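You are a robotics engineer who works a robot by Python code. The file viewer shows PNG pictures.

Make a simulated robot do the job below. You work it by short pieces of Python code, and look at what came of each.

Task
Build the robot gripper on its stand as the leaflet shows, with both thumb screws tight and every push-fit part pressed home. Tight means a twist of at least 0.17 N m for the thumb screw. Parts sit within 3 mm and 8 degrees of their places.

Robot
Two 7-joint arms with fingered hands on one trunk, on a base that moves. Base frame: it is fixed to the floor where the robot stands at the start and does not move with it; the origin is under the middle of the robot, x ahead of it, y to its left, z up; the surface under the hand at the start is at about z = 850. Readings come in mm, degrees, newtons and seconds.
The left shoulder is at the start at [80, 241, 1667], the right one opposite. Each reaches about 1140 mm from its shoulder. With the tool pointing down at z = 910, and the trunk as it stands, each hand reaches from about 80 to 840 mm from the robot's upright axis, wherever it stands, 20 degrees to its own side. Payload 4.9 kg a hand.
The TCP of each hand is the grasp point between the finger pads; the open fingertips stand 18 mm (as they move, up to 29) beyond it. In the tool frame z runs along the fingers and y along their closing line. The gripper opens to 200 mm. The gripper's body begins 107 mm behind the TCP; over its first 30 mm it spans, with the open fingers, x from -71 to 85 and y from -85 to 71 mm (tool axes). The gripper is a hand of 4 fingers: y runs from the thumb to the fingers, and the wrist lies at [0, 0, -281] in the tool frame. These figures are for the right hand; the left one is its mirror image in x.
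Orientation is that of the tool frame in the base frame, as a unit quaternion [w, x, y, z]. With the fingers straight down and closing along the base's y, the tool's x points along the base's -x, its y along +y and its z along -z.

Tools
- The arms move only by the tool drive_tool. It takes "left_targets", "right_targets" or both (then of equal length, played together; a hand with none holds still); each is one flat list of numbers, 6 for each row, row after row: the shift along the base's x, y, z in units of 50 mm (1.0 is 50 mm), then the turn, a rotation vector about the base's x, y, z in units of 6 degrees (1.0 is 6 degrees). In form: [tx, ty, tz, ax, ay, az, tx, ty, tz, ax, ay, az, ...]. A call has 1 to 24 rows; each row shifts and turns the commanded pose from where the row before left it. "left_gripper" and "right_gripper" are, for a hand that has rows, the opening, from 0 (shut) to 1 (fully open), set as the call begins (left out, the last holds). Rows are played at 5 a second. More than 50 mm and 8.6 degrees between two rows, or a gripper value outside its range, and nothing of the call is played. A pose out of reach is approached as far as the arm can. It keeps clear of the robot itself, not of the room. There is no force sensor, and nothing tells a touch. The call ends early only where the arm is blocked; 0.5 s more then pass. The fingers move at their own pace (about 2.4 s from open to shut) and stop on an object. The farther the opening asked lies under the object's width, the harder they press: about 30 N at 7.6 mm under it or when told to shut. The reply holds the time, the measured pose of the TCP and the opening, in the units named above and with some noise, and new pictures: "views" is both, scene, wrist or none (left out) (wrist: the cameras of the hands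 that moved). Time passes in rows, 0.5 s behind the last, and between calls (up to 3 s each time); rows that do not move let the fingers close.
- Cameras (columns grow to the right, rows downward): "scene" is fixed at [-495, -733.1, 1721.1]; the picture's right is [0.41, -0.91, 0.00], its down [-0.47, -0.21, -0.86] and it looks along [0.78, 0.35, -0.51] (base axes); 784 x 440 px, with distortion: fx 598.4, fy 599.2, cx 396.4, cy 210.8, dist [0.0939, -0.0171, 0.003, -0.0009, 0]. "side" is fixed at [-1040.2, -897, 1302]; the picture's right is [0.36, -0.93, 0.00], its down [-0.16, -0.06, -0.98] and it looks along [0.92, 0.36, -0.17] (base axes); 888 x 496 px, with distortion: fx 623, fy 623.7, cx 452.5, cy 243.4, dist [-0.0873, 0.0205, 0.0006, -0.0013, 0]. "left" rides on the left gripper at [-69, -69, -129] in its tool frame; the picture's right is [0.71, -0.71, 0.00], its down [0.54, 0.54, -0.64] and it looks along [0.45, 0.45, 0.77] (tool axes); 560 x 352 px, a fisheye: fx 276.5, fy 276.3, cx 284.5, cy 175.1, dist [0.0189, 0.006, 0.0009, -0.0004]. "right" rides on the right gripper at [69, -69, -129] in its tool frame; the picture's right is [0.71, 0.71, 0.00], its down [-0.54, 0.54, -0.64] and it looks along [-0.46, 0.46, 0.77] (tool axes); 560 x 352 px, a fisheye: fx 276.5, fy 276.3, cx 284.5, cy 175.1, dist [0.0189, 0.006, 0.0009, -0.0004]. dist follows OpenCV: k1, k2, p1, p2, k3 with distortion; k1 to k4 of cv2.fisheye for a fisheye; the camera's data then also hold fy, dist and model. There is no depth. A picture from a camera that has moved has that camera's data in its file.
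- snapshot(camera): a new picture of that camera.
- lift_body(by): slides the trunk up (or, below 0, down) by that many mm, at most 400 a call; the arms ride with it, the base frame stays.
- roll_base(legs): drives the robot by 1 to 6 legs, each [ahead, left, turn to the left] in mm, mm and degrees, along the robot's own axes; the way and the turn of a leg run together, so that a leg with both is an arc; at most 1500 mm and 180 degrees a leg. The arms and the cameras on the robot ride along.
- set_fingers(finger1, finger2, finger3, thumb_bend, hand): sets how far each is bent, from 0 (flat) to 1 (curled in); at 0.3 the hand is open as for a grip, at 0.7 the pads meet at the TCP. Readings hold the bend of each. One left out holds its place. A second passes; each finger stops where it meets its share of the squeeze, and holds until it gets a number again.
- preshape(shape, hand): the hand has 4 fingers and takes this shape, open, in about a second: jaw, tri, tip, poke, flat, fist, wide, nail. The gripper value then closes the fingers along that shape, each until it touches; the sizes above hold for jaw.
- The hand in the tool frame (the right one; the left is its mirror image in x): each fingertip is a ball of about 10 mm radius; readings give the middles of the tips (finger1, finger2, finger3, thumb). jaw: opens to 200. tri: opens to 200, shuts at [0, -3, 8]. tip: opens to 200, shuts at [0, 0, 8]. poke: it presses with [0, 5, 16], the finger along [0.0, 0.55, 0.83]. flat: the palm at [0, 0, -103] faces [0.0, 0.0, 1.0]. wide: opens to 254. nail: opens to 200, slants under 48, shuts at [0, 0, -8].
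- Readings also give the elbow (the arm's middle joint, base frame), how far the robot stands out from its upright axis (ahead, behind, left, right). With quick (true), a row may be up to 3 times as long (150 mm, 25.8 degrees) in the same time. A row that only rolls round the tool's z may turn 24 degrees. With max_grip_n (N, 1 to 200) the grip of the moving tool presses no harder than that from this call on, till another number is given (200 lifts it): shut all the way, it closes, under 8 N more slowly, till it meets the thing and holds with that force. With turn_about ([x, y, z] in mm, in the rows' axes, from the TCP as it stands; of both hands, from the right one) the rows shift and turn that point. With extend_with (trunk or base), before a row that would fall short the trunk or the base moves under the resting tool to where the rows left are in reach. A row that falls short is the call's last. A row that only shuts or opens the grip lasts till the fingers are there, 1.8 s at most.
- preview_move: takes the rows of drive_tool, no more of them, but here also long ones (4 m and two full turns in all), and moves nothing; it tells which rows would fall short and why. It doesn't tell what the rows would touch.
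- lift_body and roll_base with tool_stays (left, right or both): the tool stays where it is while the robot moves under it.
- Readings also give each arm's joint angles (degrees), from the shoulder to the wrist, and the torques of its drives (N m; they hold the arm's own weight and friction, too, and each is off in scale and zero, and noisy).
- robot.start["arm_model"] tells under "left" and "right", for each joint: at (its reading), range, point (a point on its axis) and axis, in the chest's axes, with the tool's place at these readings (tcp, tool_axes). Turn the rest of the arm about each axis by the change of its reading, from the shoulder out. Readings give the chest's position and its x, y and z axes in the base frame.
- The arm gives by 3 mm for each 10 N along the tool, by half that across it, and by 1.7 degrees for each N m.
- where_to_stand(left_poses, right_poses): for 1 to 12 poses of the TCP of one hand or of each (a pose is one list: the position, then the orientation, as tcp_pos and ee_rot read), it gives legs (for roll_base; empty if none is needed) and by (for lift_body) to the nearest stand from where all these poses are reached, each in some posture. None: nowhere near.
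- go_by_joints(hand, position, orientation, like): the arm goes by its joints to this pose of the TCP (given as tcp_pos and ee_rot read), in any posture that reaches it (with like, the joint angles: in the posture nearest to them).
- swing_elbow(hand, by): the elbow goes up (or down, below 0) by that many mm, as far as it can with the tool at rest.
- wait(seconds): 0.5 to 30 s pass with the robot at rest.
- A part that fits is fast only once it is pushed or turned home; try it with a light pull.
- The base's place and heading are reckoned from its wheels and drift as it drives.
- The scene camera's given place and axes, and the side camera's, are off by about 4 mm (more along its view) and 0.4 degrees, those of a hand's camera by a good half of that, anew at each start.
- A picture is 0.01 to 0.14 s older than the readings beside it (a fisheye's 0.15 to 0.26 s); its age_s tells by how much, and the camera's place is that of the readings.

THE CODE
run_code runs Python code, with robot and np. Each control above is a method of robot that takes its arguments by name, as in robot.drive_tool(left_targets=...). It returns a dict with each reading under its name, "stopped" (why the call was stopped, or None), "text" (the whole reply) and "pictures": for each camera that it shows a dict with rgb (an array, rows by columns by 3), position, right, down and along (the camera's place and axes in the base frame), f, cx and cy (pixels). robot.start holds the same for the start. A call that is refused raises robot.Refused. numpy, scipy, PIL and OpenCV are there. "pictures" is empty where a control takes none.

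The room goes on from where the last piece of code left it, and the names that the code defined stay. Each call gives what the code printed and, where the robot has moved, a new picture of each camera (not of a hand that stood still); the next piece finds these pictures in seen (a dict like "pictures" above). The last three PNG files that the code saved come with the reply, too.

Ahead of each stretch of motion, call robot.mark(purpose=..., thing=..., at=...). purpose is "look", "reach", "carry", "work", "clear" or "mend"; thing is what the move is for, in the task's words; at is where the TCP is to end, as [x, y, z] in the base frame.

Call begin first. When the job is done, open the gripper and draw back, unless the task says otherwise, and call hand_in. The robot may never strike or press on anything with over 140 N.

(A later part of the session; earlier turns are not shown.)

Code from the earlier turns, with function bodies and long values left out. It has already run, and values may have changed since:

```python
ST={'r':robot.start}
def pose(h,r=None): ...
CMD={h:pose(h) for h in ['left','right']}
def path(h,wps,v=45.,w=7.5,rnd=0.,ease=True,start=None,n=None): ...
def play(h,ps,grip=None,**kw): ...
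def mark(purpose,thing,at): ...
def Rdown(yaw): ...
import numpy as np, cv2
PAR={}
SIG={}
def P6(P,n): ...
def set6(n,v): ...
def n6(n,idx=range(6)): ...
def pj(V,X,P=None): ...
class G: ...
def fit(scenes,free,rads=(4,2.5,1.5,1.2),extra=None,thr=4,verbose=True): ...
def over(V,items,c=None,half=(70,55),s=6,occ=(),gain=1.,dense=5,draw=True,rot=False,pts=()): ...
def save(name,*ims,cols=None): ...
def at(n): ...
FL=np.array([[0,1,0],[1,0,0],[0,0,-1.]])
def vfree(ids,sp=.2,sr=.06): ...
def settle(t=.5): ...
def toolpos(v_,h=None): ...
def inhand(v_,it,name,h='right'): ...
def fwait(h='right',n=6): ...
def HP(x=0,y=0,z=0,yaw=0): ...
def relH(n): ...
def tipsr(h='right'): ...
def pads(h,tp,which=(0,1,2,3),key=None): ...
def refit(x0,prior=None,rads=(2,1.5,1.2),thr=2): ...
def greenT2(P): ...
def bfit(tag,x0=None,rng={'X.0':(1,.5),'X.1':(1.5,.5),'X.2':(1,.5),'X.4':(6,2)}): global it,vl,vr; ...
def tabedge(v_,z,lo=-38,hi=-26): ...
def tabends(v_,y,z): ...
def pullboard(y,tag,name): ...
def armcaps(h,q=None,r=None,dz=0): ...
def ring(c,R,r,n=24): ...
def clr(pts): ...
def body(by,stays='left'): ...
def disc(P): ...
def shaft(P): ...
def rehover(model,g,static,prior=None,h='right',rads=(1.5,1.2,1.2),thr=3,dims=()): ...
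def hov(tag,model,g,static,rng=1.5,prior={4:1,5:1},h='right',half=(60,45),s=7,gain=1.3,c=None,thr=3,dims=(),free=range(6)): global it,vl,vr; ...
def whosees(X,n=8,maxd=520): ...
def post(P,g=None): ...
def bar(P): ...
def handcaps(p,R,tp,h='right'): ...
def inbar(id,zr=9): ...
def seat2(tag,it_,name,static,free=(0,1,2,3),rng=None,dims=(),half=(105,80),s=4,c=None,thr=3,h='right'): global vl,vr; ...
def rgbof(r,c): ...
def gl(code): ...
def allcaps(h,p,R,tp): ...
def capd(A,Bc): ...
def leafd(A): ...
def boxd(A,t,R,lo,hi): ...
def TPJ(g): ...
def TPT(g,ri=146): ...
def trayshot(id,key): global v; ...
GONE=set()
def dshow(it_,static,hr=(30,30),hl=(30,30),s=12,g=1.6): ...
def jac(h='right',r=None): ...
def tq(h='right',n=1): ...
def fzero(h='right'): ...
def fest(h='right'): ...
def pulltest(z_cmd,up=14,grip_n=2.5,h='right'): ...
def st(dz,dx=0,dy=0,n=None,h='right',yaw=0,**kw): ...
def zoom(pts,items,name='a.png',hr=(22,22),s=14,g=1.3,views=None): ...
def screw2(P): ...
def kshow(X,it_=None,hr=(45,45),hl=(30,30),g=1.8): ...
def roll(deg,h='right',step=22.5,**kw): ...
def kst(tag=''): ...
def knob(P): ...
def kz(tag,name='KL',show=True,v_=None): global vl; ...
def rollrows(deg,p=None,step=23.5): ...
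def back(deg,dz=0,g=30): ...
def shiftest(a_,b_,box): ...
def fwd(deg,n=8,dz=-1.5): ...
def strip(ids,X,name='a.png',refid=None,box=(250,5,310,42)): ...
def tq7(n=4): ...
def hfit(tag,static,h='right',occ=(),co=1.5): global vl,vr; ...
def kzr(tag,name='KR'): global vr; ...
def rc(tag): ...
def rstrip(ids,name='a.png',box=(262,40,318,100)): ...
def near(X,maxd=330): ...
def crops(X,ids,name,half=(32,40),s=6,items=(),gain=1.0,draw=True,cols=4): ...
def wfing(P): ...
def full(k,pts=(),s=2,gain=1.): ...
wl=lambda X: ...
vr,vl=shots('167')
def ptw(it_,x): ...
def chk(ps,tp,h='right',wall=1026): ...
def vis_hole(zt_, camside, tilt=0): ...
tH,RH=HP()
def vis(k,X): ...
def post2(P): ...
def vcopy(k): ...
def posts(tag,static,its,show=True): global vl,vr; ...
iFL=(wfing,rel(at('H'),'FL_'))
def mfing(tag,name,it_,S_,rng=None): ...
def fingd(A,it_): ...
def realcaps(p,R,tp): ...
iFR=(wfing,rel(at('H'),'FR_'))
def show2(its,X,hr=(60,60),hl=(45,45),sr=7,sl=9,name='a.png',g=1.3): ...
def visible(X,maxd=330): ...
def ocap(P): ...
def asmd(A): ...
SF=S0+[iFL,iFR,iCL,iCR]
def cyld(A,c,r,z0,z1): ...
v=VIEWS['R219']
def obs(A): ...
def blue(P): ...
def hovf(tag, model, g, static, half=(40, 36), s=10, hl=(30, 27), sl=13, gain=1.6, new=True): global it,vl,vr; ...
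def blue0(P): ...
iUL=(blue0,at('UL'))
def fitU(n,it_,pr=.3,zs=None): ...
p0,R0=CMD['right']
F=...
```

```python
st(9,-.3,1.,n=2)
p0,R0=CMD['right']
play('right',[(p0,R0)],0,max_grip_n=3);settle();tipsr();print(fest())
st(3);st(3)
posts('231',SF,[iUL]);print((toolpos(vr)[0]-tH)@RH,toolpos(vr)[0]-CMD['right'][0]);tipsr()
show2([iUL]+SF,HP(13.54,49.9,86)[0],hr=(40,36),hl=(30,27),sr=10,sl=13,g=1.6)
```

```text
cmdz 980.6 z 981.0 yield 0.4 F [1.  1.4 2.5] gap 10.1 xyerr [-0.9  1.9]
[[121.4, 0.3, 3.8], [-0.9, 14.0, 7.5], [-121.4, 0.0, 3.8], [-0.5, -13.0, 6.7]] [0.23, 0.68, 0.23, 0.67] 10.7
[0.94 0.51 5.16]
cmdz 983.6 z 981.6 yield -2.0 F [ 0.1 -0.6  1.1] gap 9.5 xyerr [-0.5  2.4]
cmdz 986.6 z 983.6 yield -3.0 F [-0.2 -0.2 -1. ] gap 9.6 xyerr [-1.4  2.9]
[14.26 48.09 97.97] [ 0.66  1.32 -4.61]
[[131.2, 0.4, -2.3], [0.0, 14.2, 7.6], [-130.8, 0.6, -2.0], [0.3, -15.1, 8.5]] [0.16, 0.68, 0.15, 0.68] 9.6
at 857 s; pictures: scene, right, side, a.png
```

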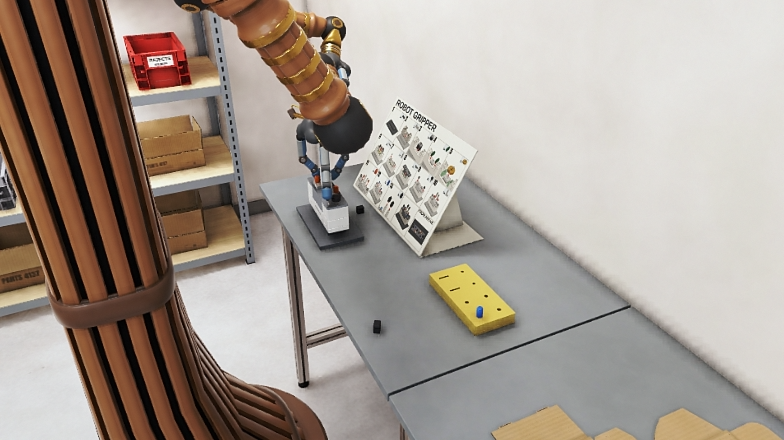

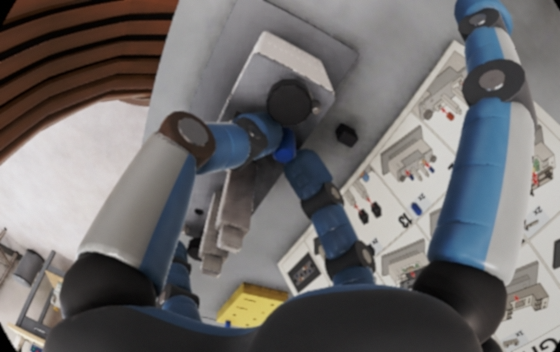

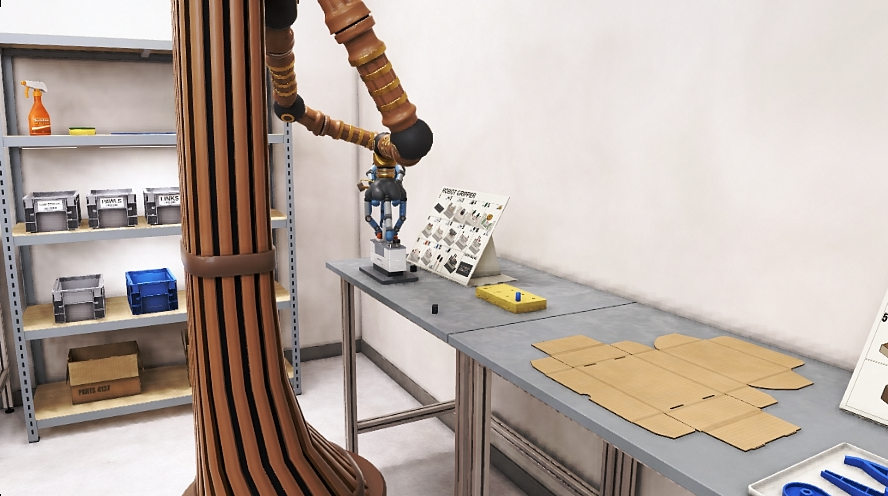

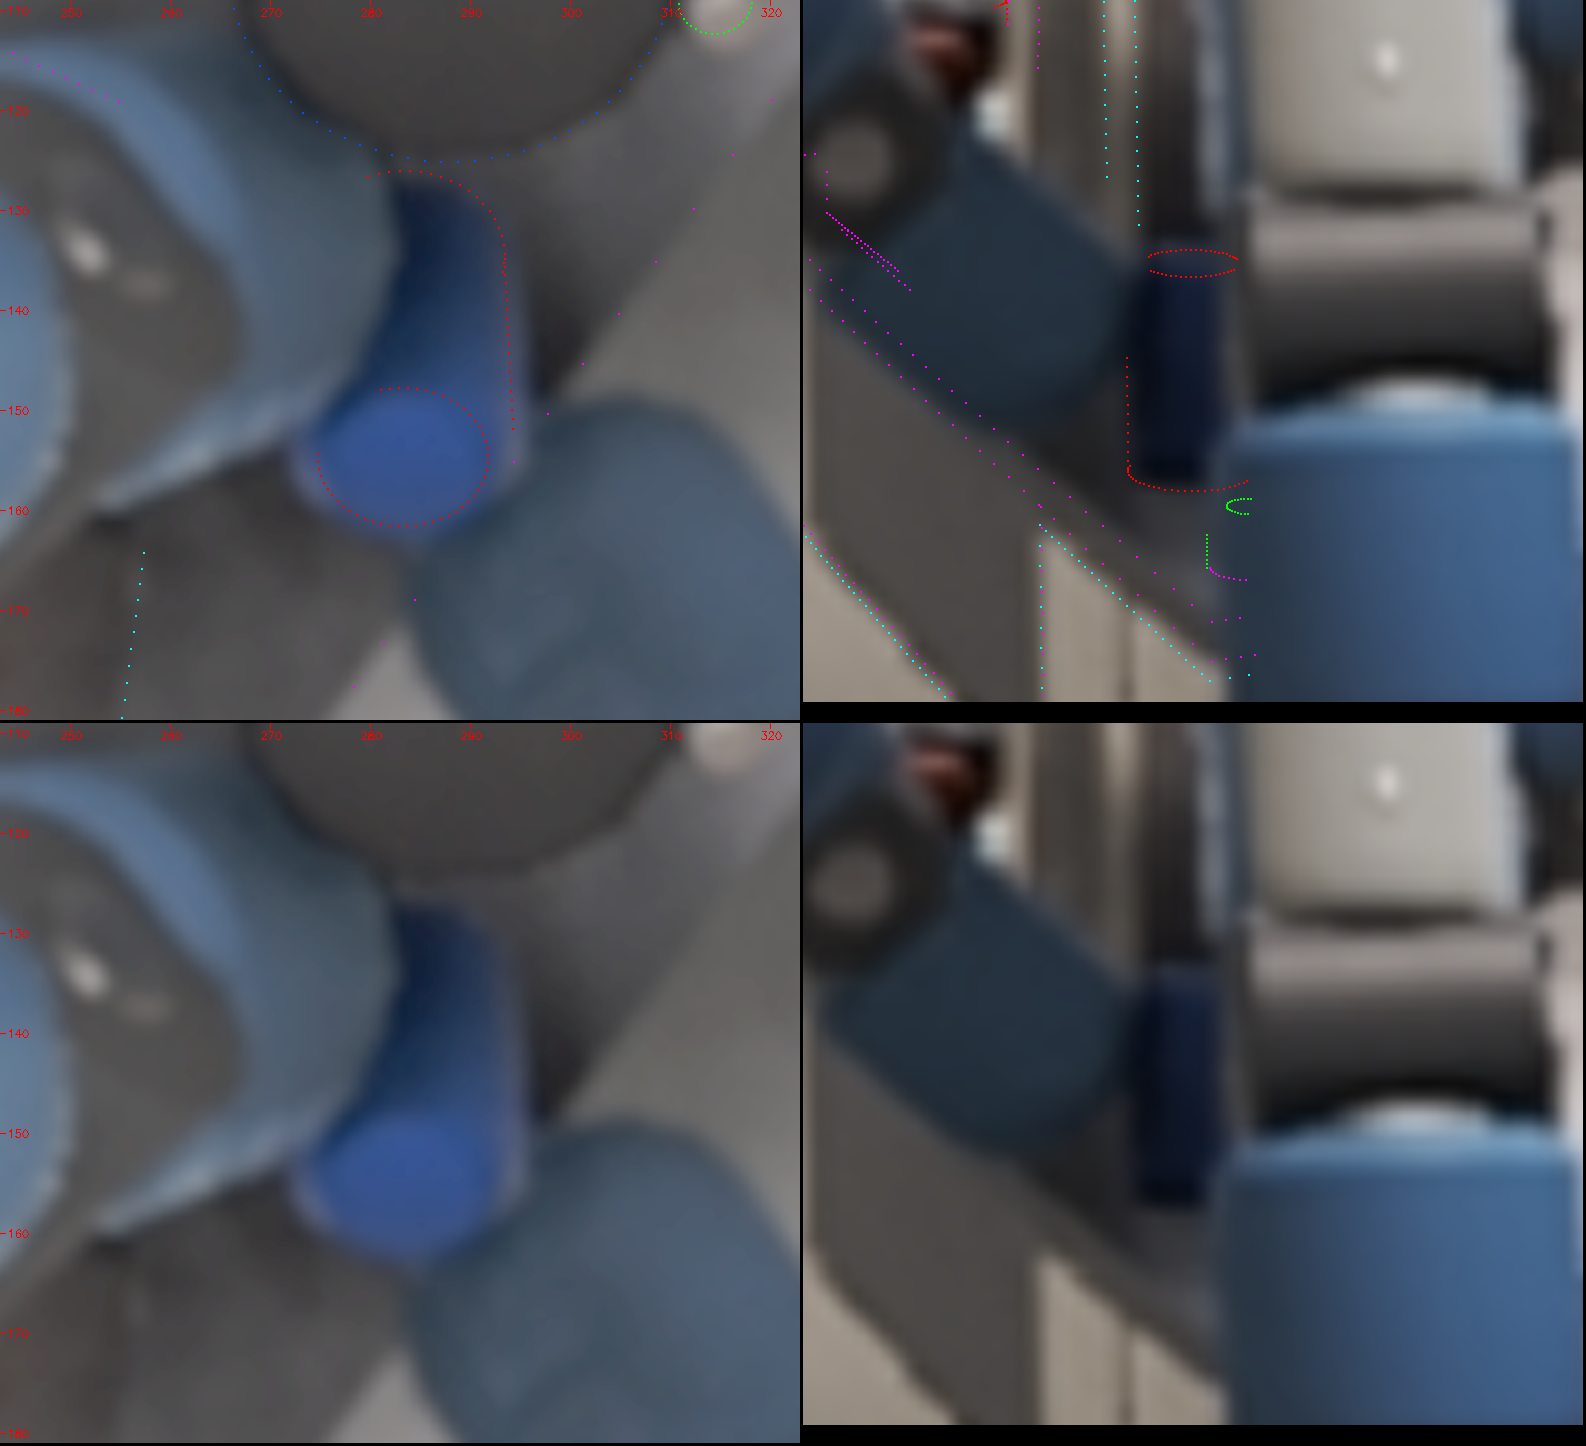

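```python
p0,R0=CMD['right'];RU2=Rdown(-19-1.83)
mark('clear','blue peg',[p0[0],p0[1],1070])
play('right',[(p0+[-.5,.8,0.5],R0),(p0+[-.8,1.2,2],R0),(p0+[-.8,1.2,8],R0),(p0+[-.8,1.2,20],R0)],23/200,max_grip_n=200)
u2=np.array([687.96,-63.7,876.19]);tg=u2+[0,0,23]-np.array([-.5,.6,-2])
p1=CMD['right'][0]
wps=[([p1[0],p1[1],1078],R0),([585,300,1078],None),([670,10,1020],RU2),(tg+[0,0,65],RU2),(tg+[0,0,27],RU2)]
ps=path('right',wps,v=42,rnd=.55);tp=TPT(23)
chk(ps,tp);print([round(float(min(obs(allcaps('right',p_+[0,1.5,-2],R_,tp)).values())),1) for p_,R_ in ps])
mark('reach','blue peg',tg)
play('right',ps);settle()
S_=trayshot('R232','U2');iU2=(blue0,at('U2p'))
fit([(v,S_+[iU2])],vfree(['R232'],2,.3)+n6('U2p',[0,1]),rads=(2,1.5,1.2),thr=3,verbose=False)
p,R=toolpos(v);print(P6(PAR,'U2p'),(P6(PAR,'U2p')[:3]-p)@R,p-CMD['right'][0]);tipsr()
save('a.png',over(v,[iU2]+S_,c=pj(v,u2[None]+[0,0,10])[0],half=(70,60),s=6),over(v,[iU2],c=pj(v,u2[None]+[0,0,10])[0],half=(70,60),s=6,draw=False),cols=2)
```

```text
clear leaflet 61 wall 265 other hand 31
[22.2, 32.0, 29.1, 29.3, 41.5, 73.8, 89.7, 105.4, 124.7, 142.3, 158.5, 181.0, 209.2, 241.1, 272.1, 298.8, 323.0, 327.8, 327.8]
tool-cmd [-1.47 -2.05 -3.17] part-tool [  1.11   2.93 -48.84]
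[688.17 -63.39 876.19   0.     0.     0.  ] [ 3.62  0.17 48.77] [-1.49 -2.09 -3.21]
[[143.4, 0.2, -11.1], [0.3, 21.7, 8.7], [-146.2, -0.2, -12.8], [0.1, -21.6, 8.0]] [0.0, 0.65, 0.0, 0.65] 22.7
at 863 s; pictures: scene, right, side, a.png
```

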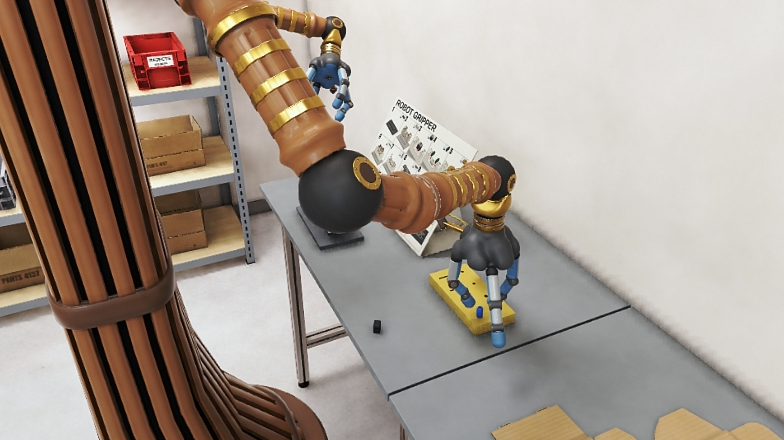

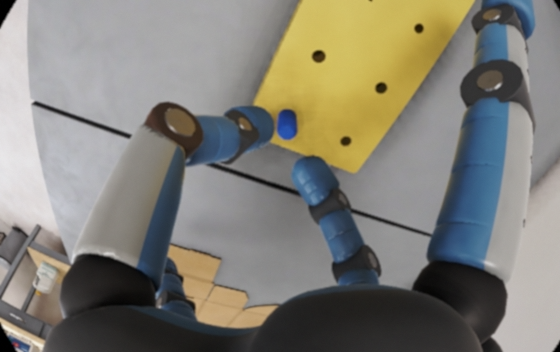

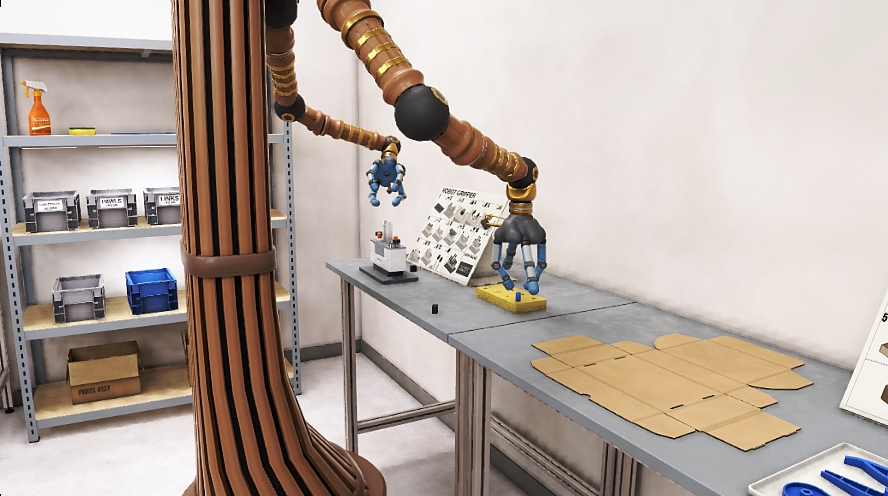

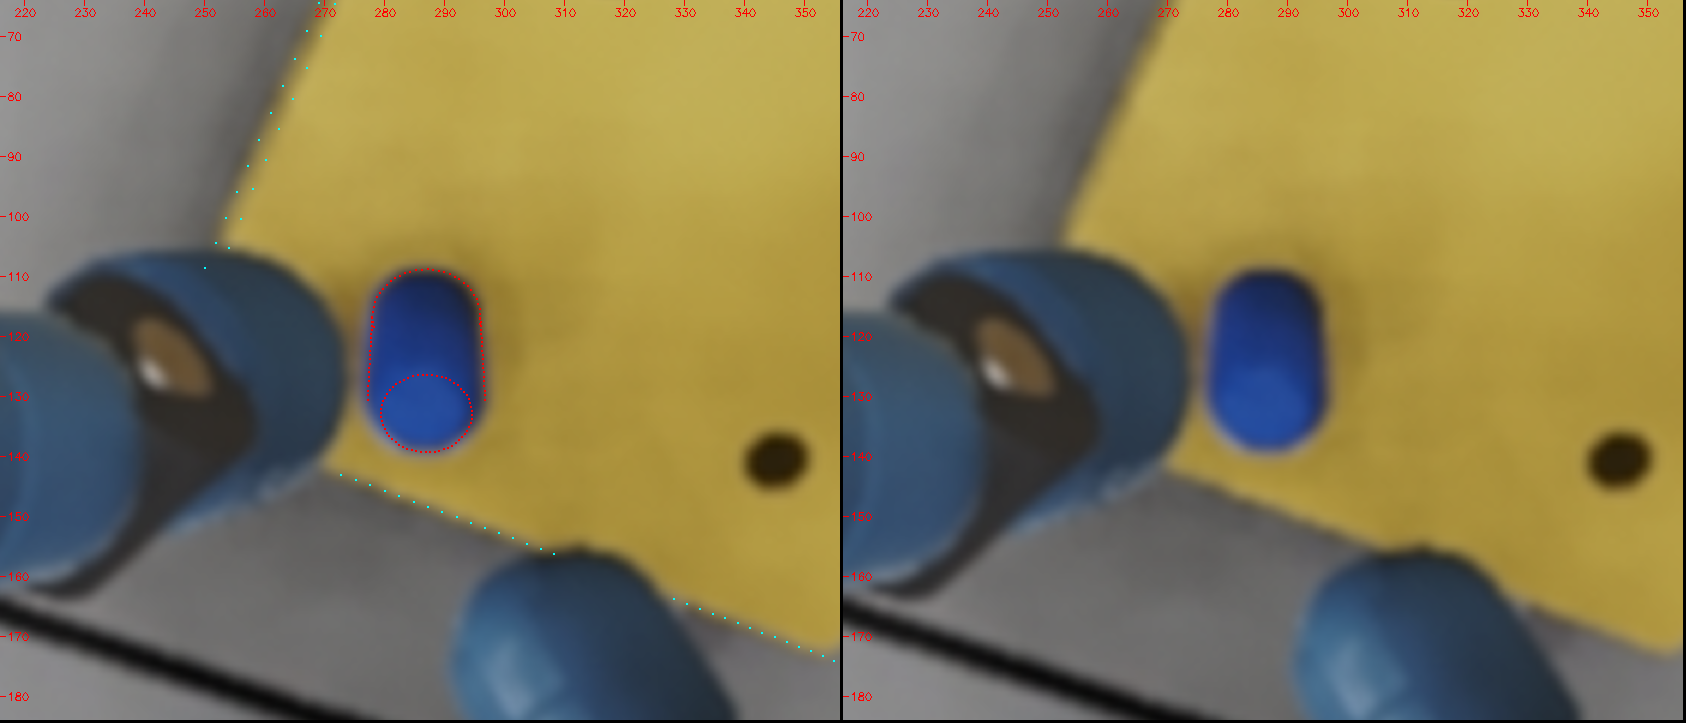

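```python
p0,R0=CMD['right']
play('right',[(p0+d,R0) for d in np.array([[.9,2.2,-6],[.9,2.2,-15],[.9,2.2,-22],[.9,2.2,-25.7]])]);settle()
def u2shot(id):
    global S_
    S_=trayshot(id,'U2')
    fit([(v,S_+[iU2])],vfree([id],2,.3)+n6('U2p',[0,1]),rads=(2,1.5,1.2),thr=3,verbose=False)
    p,R=toolpos(v);print(P6(PAR,'U2p'),(P6(PAR,'U2p')[:3]-p)@R,p-CMD['right'][0]);tipsr()
    save('a.png',over(v,[iU2]+S_,c=pj(v,u2[None]+[0,0,10])[0],half=(70,60),s=6),over(v,[iU2],c=pj(v,u2[None]+[0,0,10])[0],half=(70,60),s=6,draw=False),cols=2)
u2shot('R233')
```

```text
tool-cmd [-0.63 -0.55 -2.92] part-tool [ -0.63  -0.78 -23.38]
[688.27 -63.41 876.19   0.     0.     0.  ] [-0.66 -0.11 23.29] [-0.62 -0.6  -3.02]
[[143.4, 0.2, -11.1], [0.3, 21.7, 8.7], [-146.2, -0.2, -12.8], [0.1, -21.6, 8.0]] [0.0, 0.65, 0.0, 0.65] 22.7
at 865 s; pictures: scene, right, side, a.png
```

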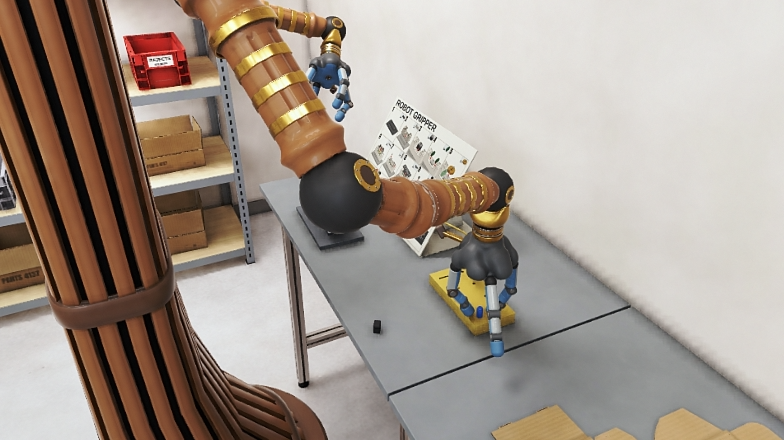

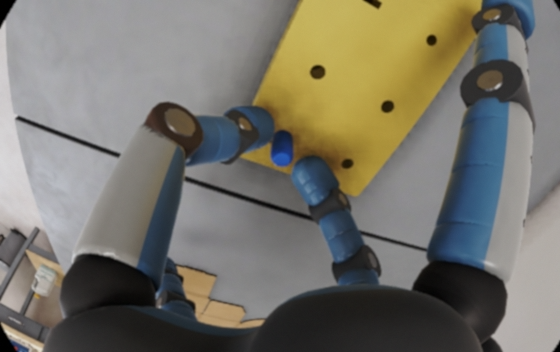

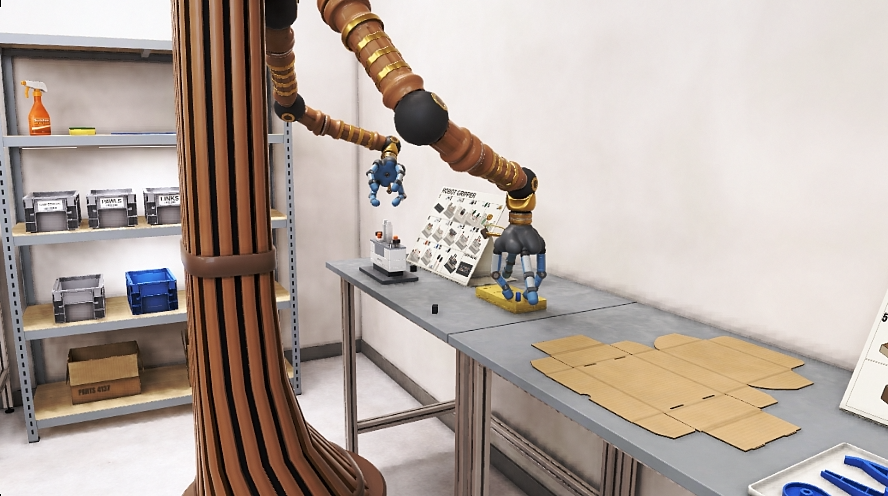

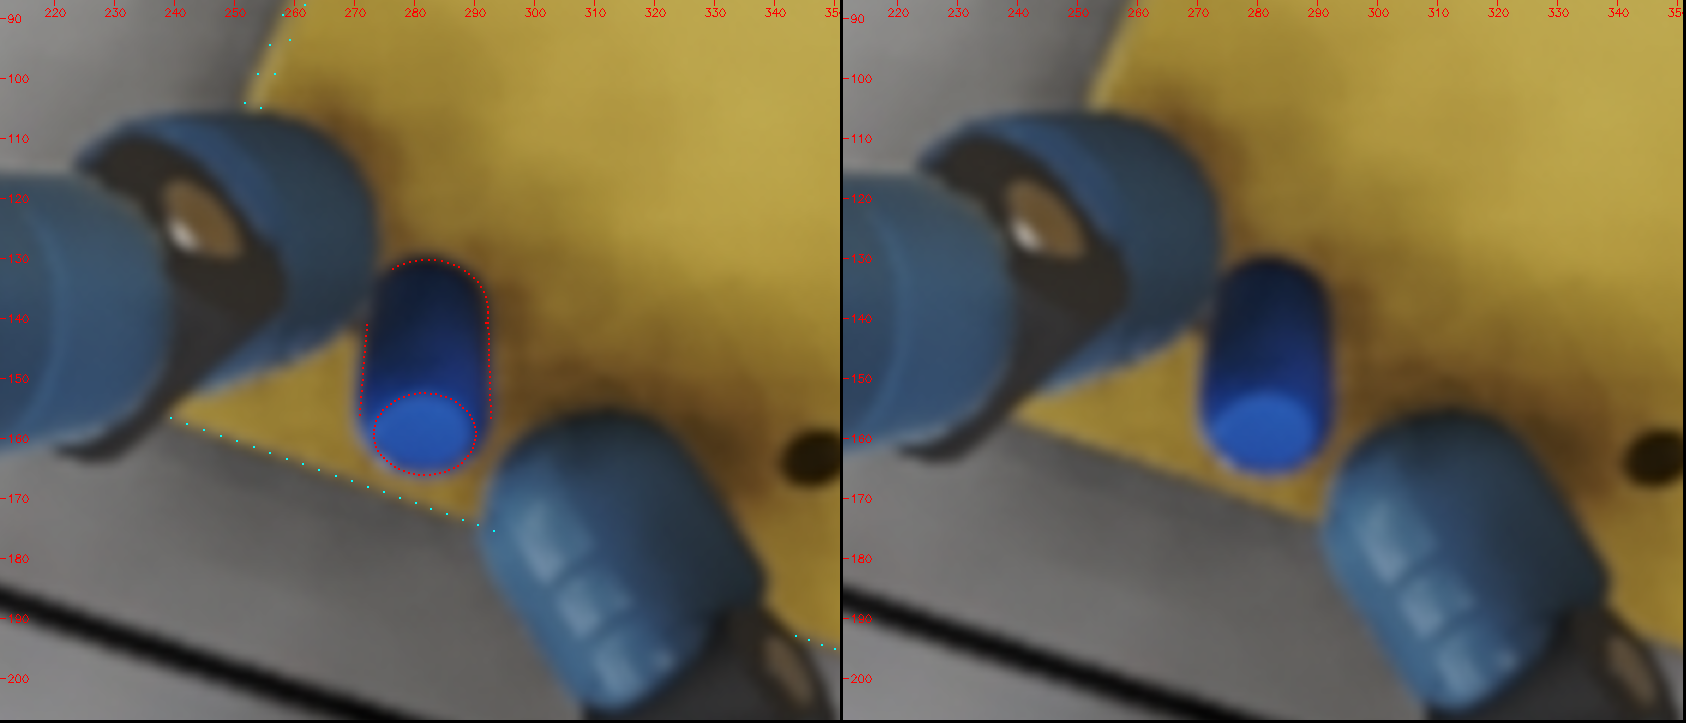

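```python
p0,R0=CMD['right']
play('right',[(p0,R0)],0,max_grip_n=7);fwait();tipsr()
assert 7<ST['r']['right_finger_gap']<14
mark('carry','blue peg',HP(-13.54,-49.9,95)[0])
play('right',[(p0+[0,0,z],R0) for z in (3,8,15,25,35)]);settle();tipsr()
GONE.add('U2')
S_=trayshot('R234','U2');p,R=toolpos(v)
iX=(blue0,at('X'))
set6('X',[*(p+R@[-0.3,0.5,22.6]),0,0,0])
SIG['X.4']=(0,3);SIG['X.5']=(0,3);SIG['X.2']=(PAR['X.2'],.3)
fit([(v,[iX])],n6('X',[0,1,2,4,5]),rads=(3,2,1.5,1.2),thr=3,verbose=False)
for n in n6('X'): SIG.pop(n,None)
inhand(v,iX,'gU')
save('b.png',over(v,[iX],c=(285,150),half=(30,30),s=12,gain=1.4),over(v,[iX],c=(285,150),half=(30,30),s=12,draw=False,gain=1.4),cols=2)
```

```text
[[114.9, 0.9, 6.0], [0.6, 14.4, 7.8], [-114.9, 0.5, 6.3], [-0.4, -14.4, 7.4]] [0.27, 0.68, 0.27, 0.68] 9.0
[[114.9, 0.9, 6.0], [-0.2, 13.3, 8.3], [-114.9, 0.5, 6.3], [0.4, -14.8, 7.7]] [0.27, 0.69, 0.27, 0.68] 10.5
tool-cmd [ 0.78  0.15 -2.08] part-tool [ -2.04  -1.47 -59.22]
gU [  0.19  -1.   -22.61  20.16   0.32  -1.51]
at 870 s; pictures: scene, right, side, b.png
```

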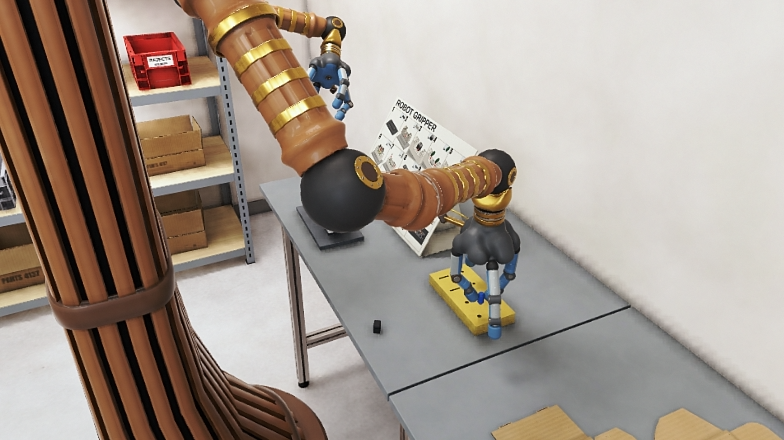

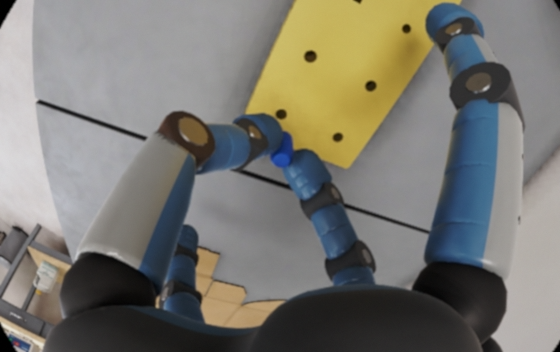

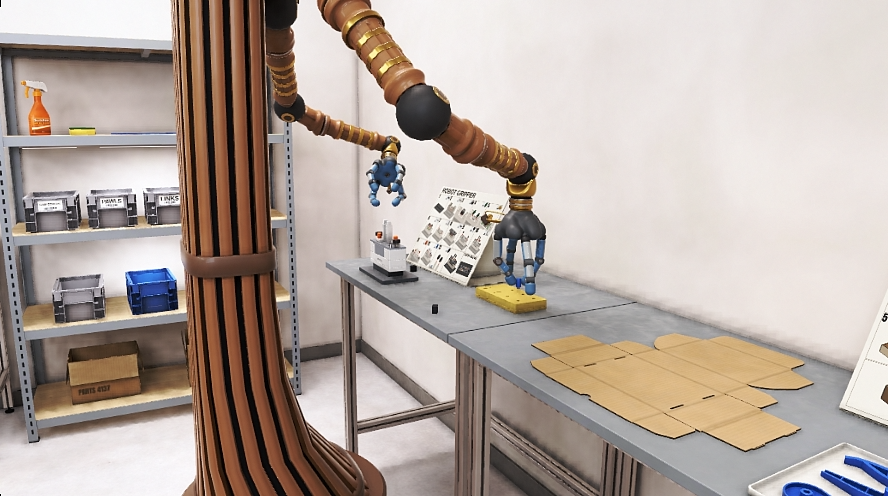

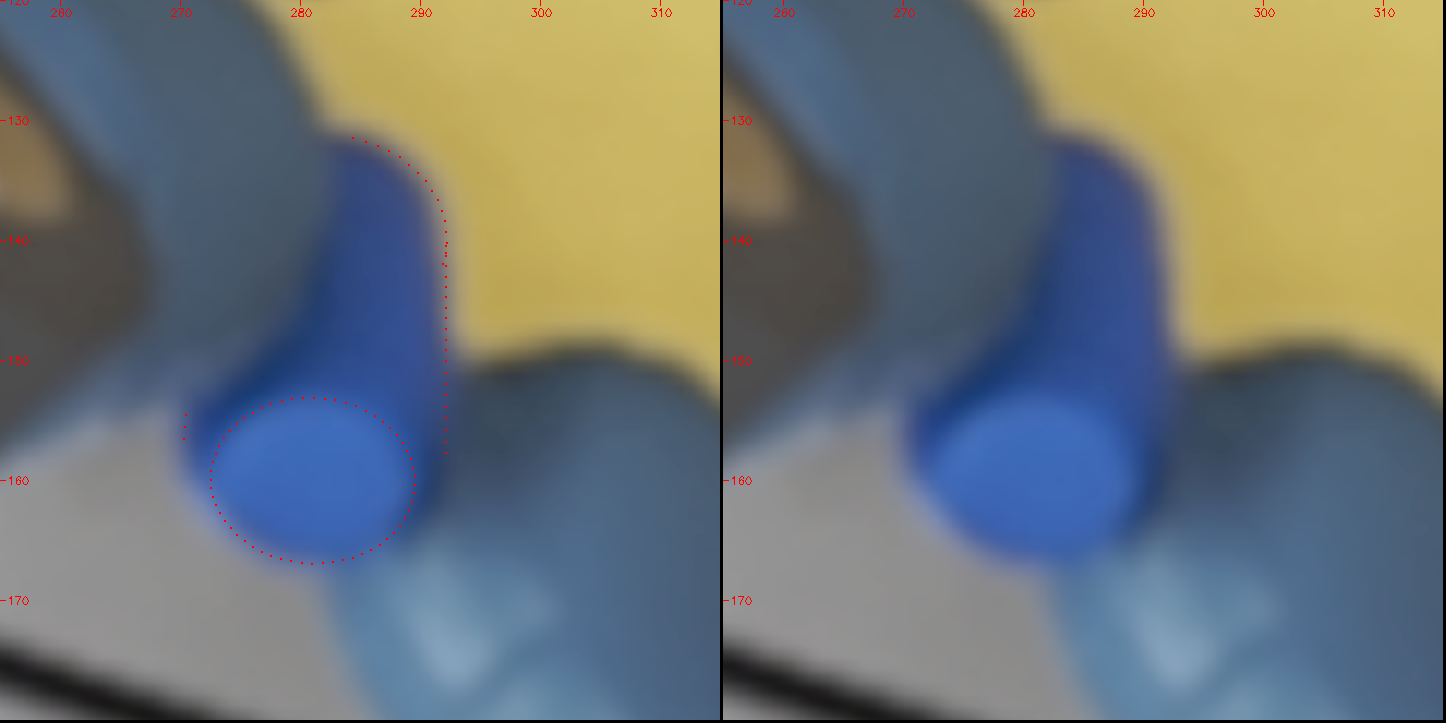

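```python
tp=ST['r']['right_fingertips']
def obs(A):
    return dict(kL=cyld(A,(0,79),11.5,85,97.5),kR=cyld(A,(0,-79),11.5,85,97.5),cL=cyld(A,(-13.4,36.7),7,77,101),cR=cyld(A,(13.2,-37.2),7,77,101),uL=cyld(A,(13.54,49.9),6.5,73,96.5),dL=cyld(A,(19,77.9),4,73,81),fL=fingd(A,iFL),fR=fingd(A,iFR),cov=boxd(A,tH,RH,[-28,-90,-25],[28,90,73.4]))
hole=(-13.54,-49.9)
for yw in(-50,-45,-40,-35,-30,-27,-25,-23,-21,-19,-15,-10,0,5,10,15,20,25,30):
    m={}
    for tp_ in(tp,TPT(20),TPT(12,131)):
      for dz in(-1.5,5,10,20,40,60):
        R_=Rdown(yw-1.83);t_=HP(*hole,73.4+dz)[0]-R_@FL@P6(PAR,'gU')[:3]
        d=obs(allcaps('right',t_,R_,tp_))
        for k in d:m[k]=min(m.get(k,1e9),d[k])
    print(yw,{k:round(float(x),1) for k,x in m.items() if x<8})
```

```text
-50 {'kR': -12.4, 'fR': 6.4, 'cov': 2.8}
-45 {'kR': -11.5, 'fR': 7.9, 'cov': 2.8}
-40 {'kR': -9.2, 'cR': 6.9, 'cov': 2.8}
-35 {'kR': -6.8, 'cR': 5.5, 'cov': 2.8}
-30 {'kR': -4.5, 'cR': 4.0, 'cov': 2.8}
-27 {'kR': -3.1, 'cR': 3.1, 'uL': 7.3, 'cov': 2.8}
-25 {'kR': -2.2, 'cR': 2.4, 'uL': 4.1, 'cov': 2.8}
-23 {'kR': -1.4, 'cR': 1.7, 'uL': 1.0, 'cov': 2.8}
-21 {'kR': -0.7, 'cR': 1.0, 'uL': -1.7, 'dL': 6.8, 'fL': 7.5, 'cov': 2.8}
-19 {'kL': 6.4, 'kR': 0.1, 'cR': 0.3, 'uL': -4.0, 'dL': 4.3, 'fL': 6.6, 'cov': 2.8}
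-15 {'kL': -2.4, 'kR': 1.5, 'cR': -1.2, 'uL': -6.2, 'dL': 1.5, 'fL': 6.1, 'cov': 2.8}
-10 {'kL': -9.5, 'kR': 3.2, 'cR': -3.3, 'uL': -3.2, 'dL': 3.2, 'fL': 7.2, 'cov': 2.8}
0 {'kL': -8.0, 'kR': 6.1, 'cL': 7.7, 'cR': -7.7, 'cov': 2.8}
5 {'kL': 1.7, 'kR': 7.4, 'cR': -10.1, 'cov': 2.8}
10 {'cR': -12.4, 'cov': 2.8}
15 {'cR': -12.4, 'fR': 7.3, 'cov': 2.8}
20 {'cR': -12.4, 'fR': 4.9, 'cov': 2.8}
25 {'cR': -12.4, 'fR': 2.4, 'cov': 2.8}
30 {'cR': -12.4, 'fR': -0.4, 'cov': 2.8}
at 870 s; pictures: none, as the robot has not moved
```

```python
RU=Rdown(-23-1.83);g_=P6(PAR,'gU')
tgt=HP(-13.54,-49.9,73.4+22)[0]-RU@FL@g_[:3]-np.array([0,1.5,-2])
wps=[([640,30,1025],None),([545,280,1072],RU),([tgt[0],tgt[1],1068],RU),([tgt[0],tgt[1],tgt[2]+22],RU)]
ps=path('right',wps,v=42,rnd=.55)
ps+=path('right',[(tgt,RU)],v=12,start=ps[-1],ease=True)
chk(ps,tp);cl=[round(float(min(obs(allcaps('right',p_+[0,1.5,-2],R_,tp)).values())),1) for p_,R_ in ps];print(cl)
assert min(cl)>4
play('right',ps);settle();tipsr()
SF2=SF+[iUL];set6('UL',[*HP(13.54,49.9,73.9)[0],0,0,0])
hovf('235',blue,'gU',SF2)
```

```text
clear leaflet 92 wall 278 other hand 148
[331.9, 302.2, 273.7, 246.1, 213.1, 180.2, 150.1, 124.7, 102.0, 89.2, 62.9, 46.4, 37.2, 28.2, 16.9, 14.7, 14.2, 6.1]
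[[114.9, 0.9, 6.0], [0.4, 14.4, 8.4], [-114.9, 0.5, 6.3], [0.4, -14.8, 7.7]] [0.27, 0.69, 0.27, 0.68] 8.9
rel [-13.16 -48.79  95.55  -2.36  -0.61  -1.72] tool-cmd [ 0.33  2.72 -1.85]
at 875 s; pictures: scene, right, side, a.png
```

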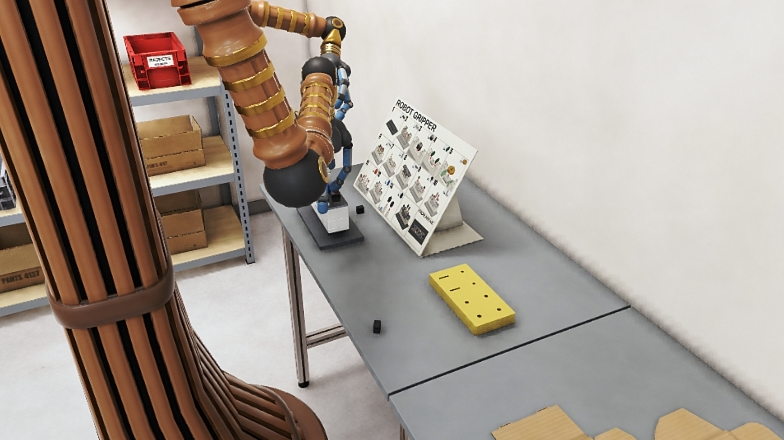

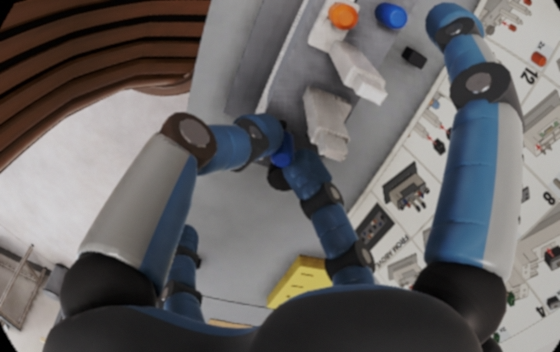

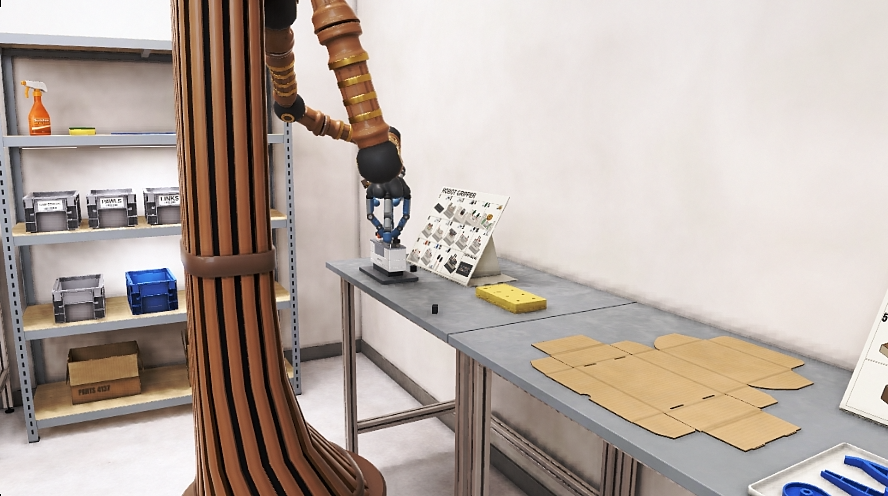

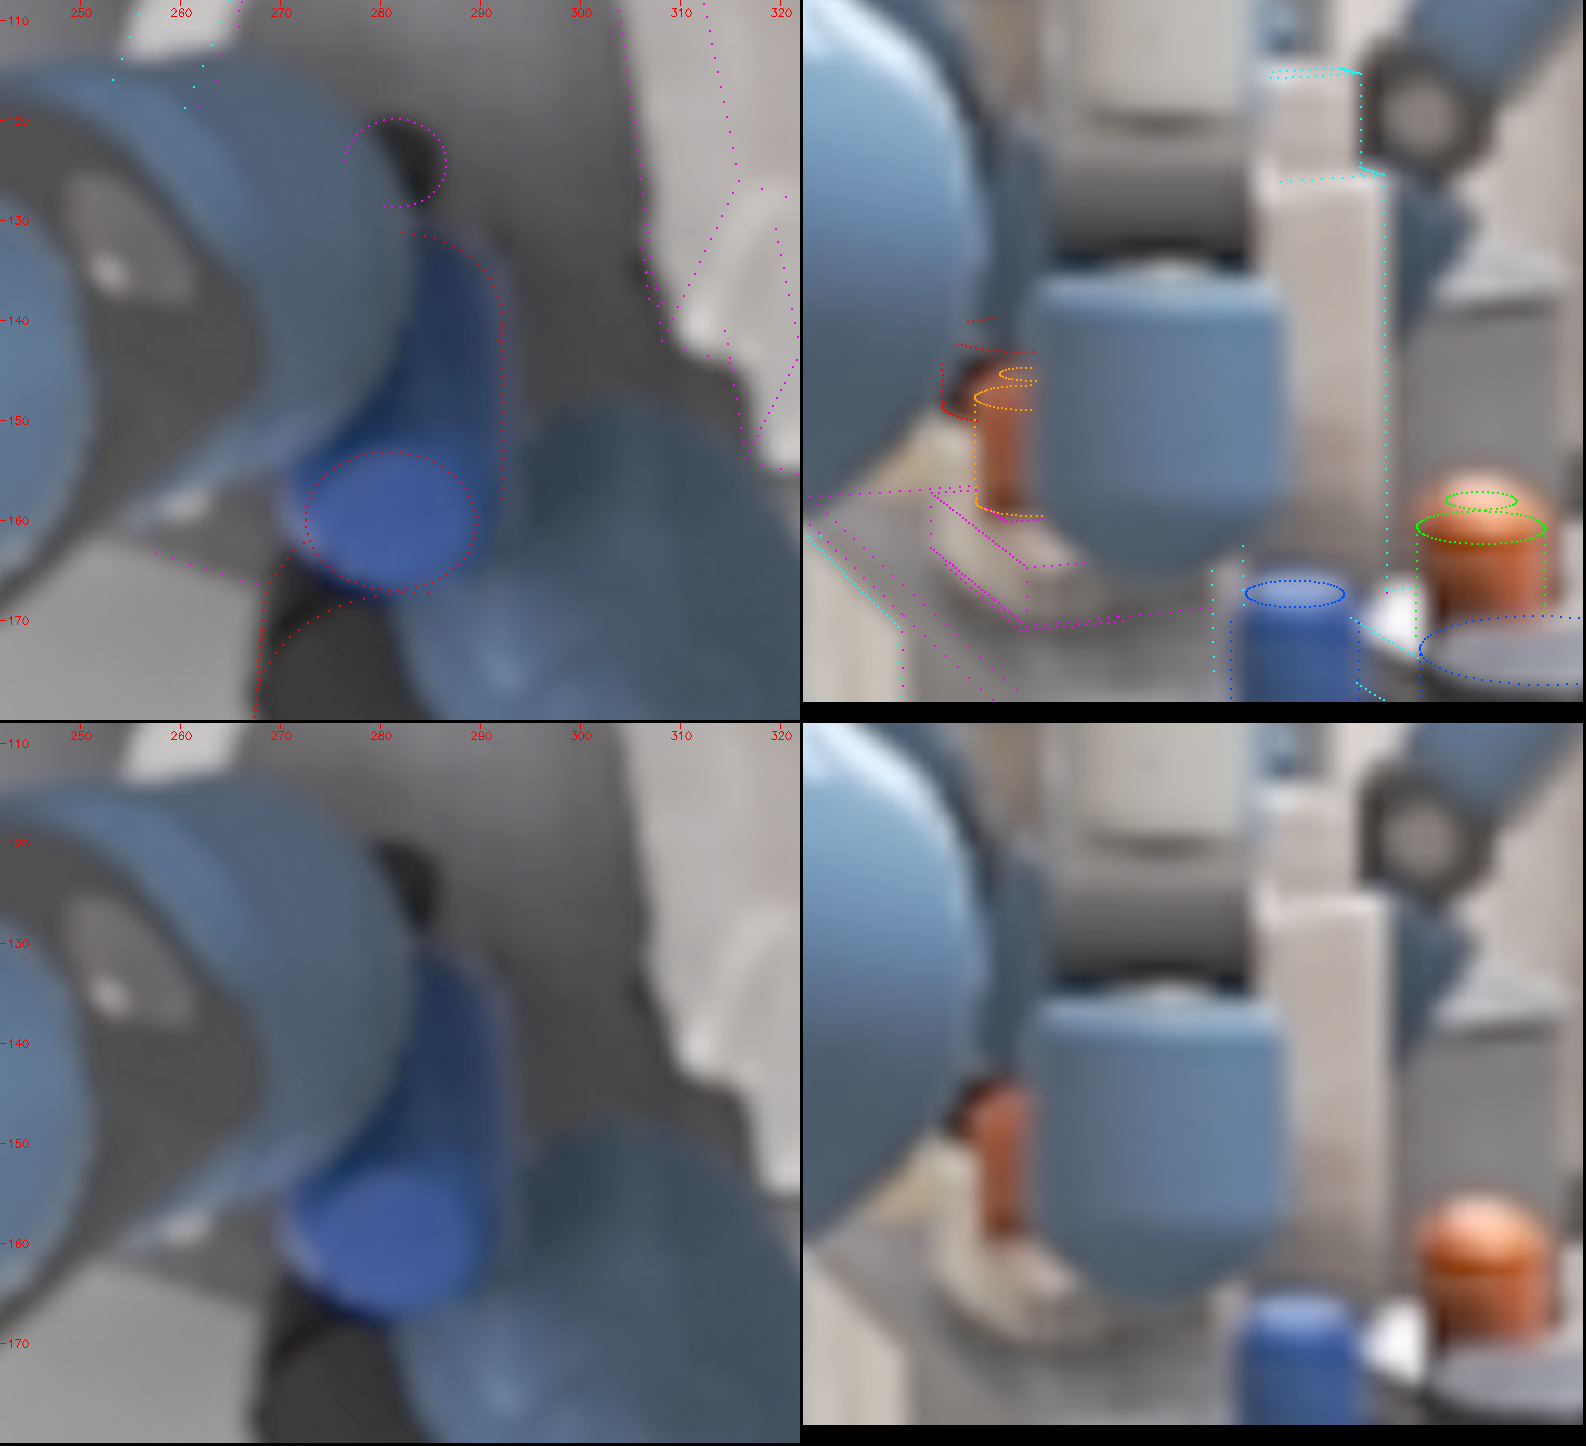

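```python
p0,R0=CMD['right'];fzero()
play('right',[(p0+d,R0) for d in np.array([[-.1,-.4,-5],[-.1,-.4,-10.5],[-.1,-.4,-14]])]);settle();print(fest());tipsr()
hovf('236',blue,'gU',SF2)
```

```text
[ 0.51 -1.14  0.46]
[[114.9, 0.9, 6.0], [0.4, 14.4, 8.4], [-114.9, 0.5, 6.3], [0.4, -14.8, 7.7]] [0.27, 0.69, 0.27, 0.68] 8.9
rel [-13.53 -49.15  80.84  -2.35  -0.44  -1.68] tool-cmd [ 0.06  2.72 -2.57]
at 876 s; pictures: scene, right, side, a.png
```

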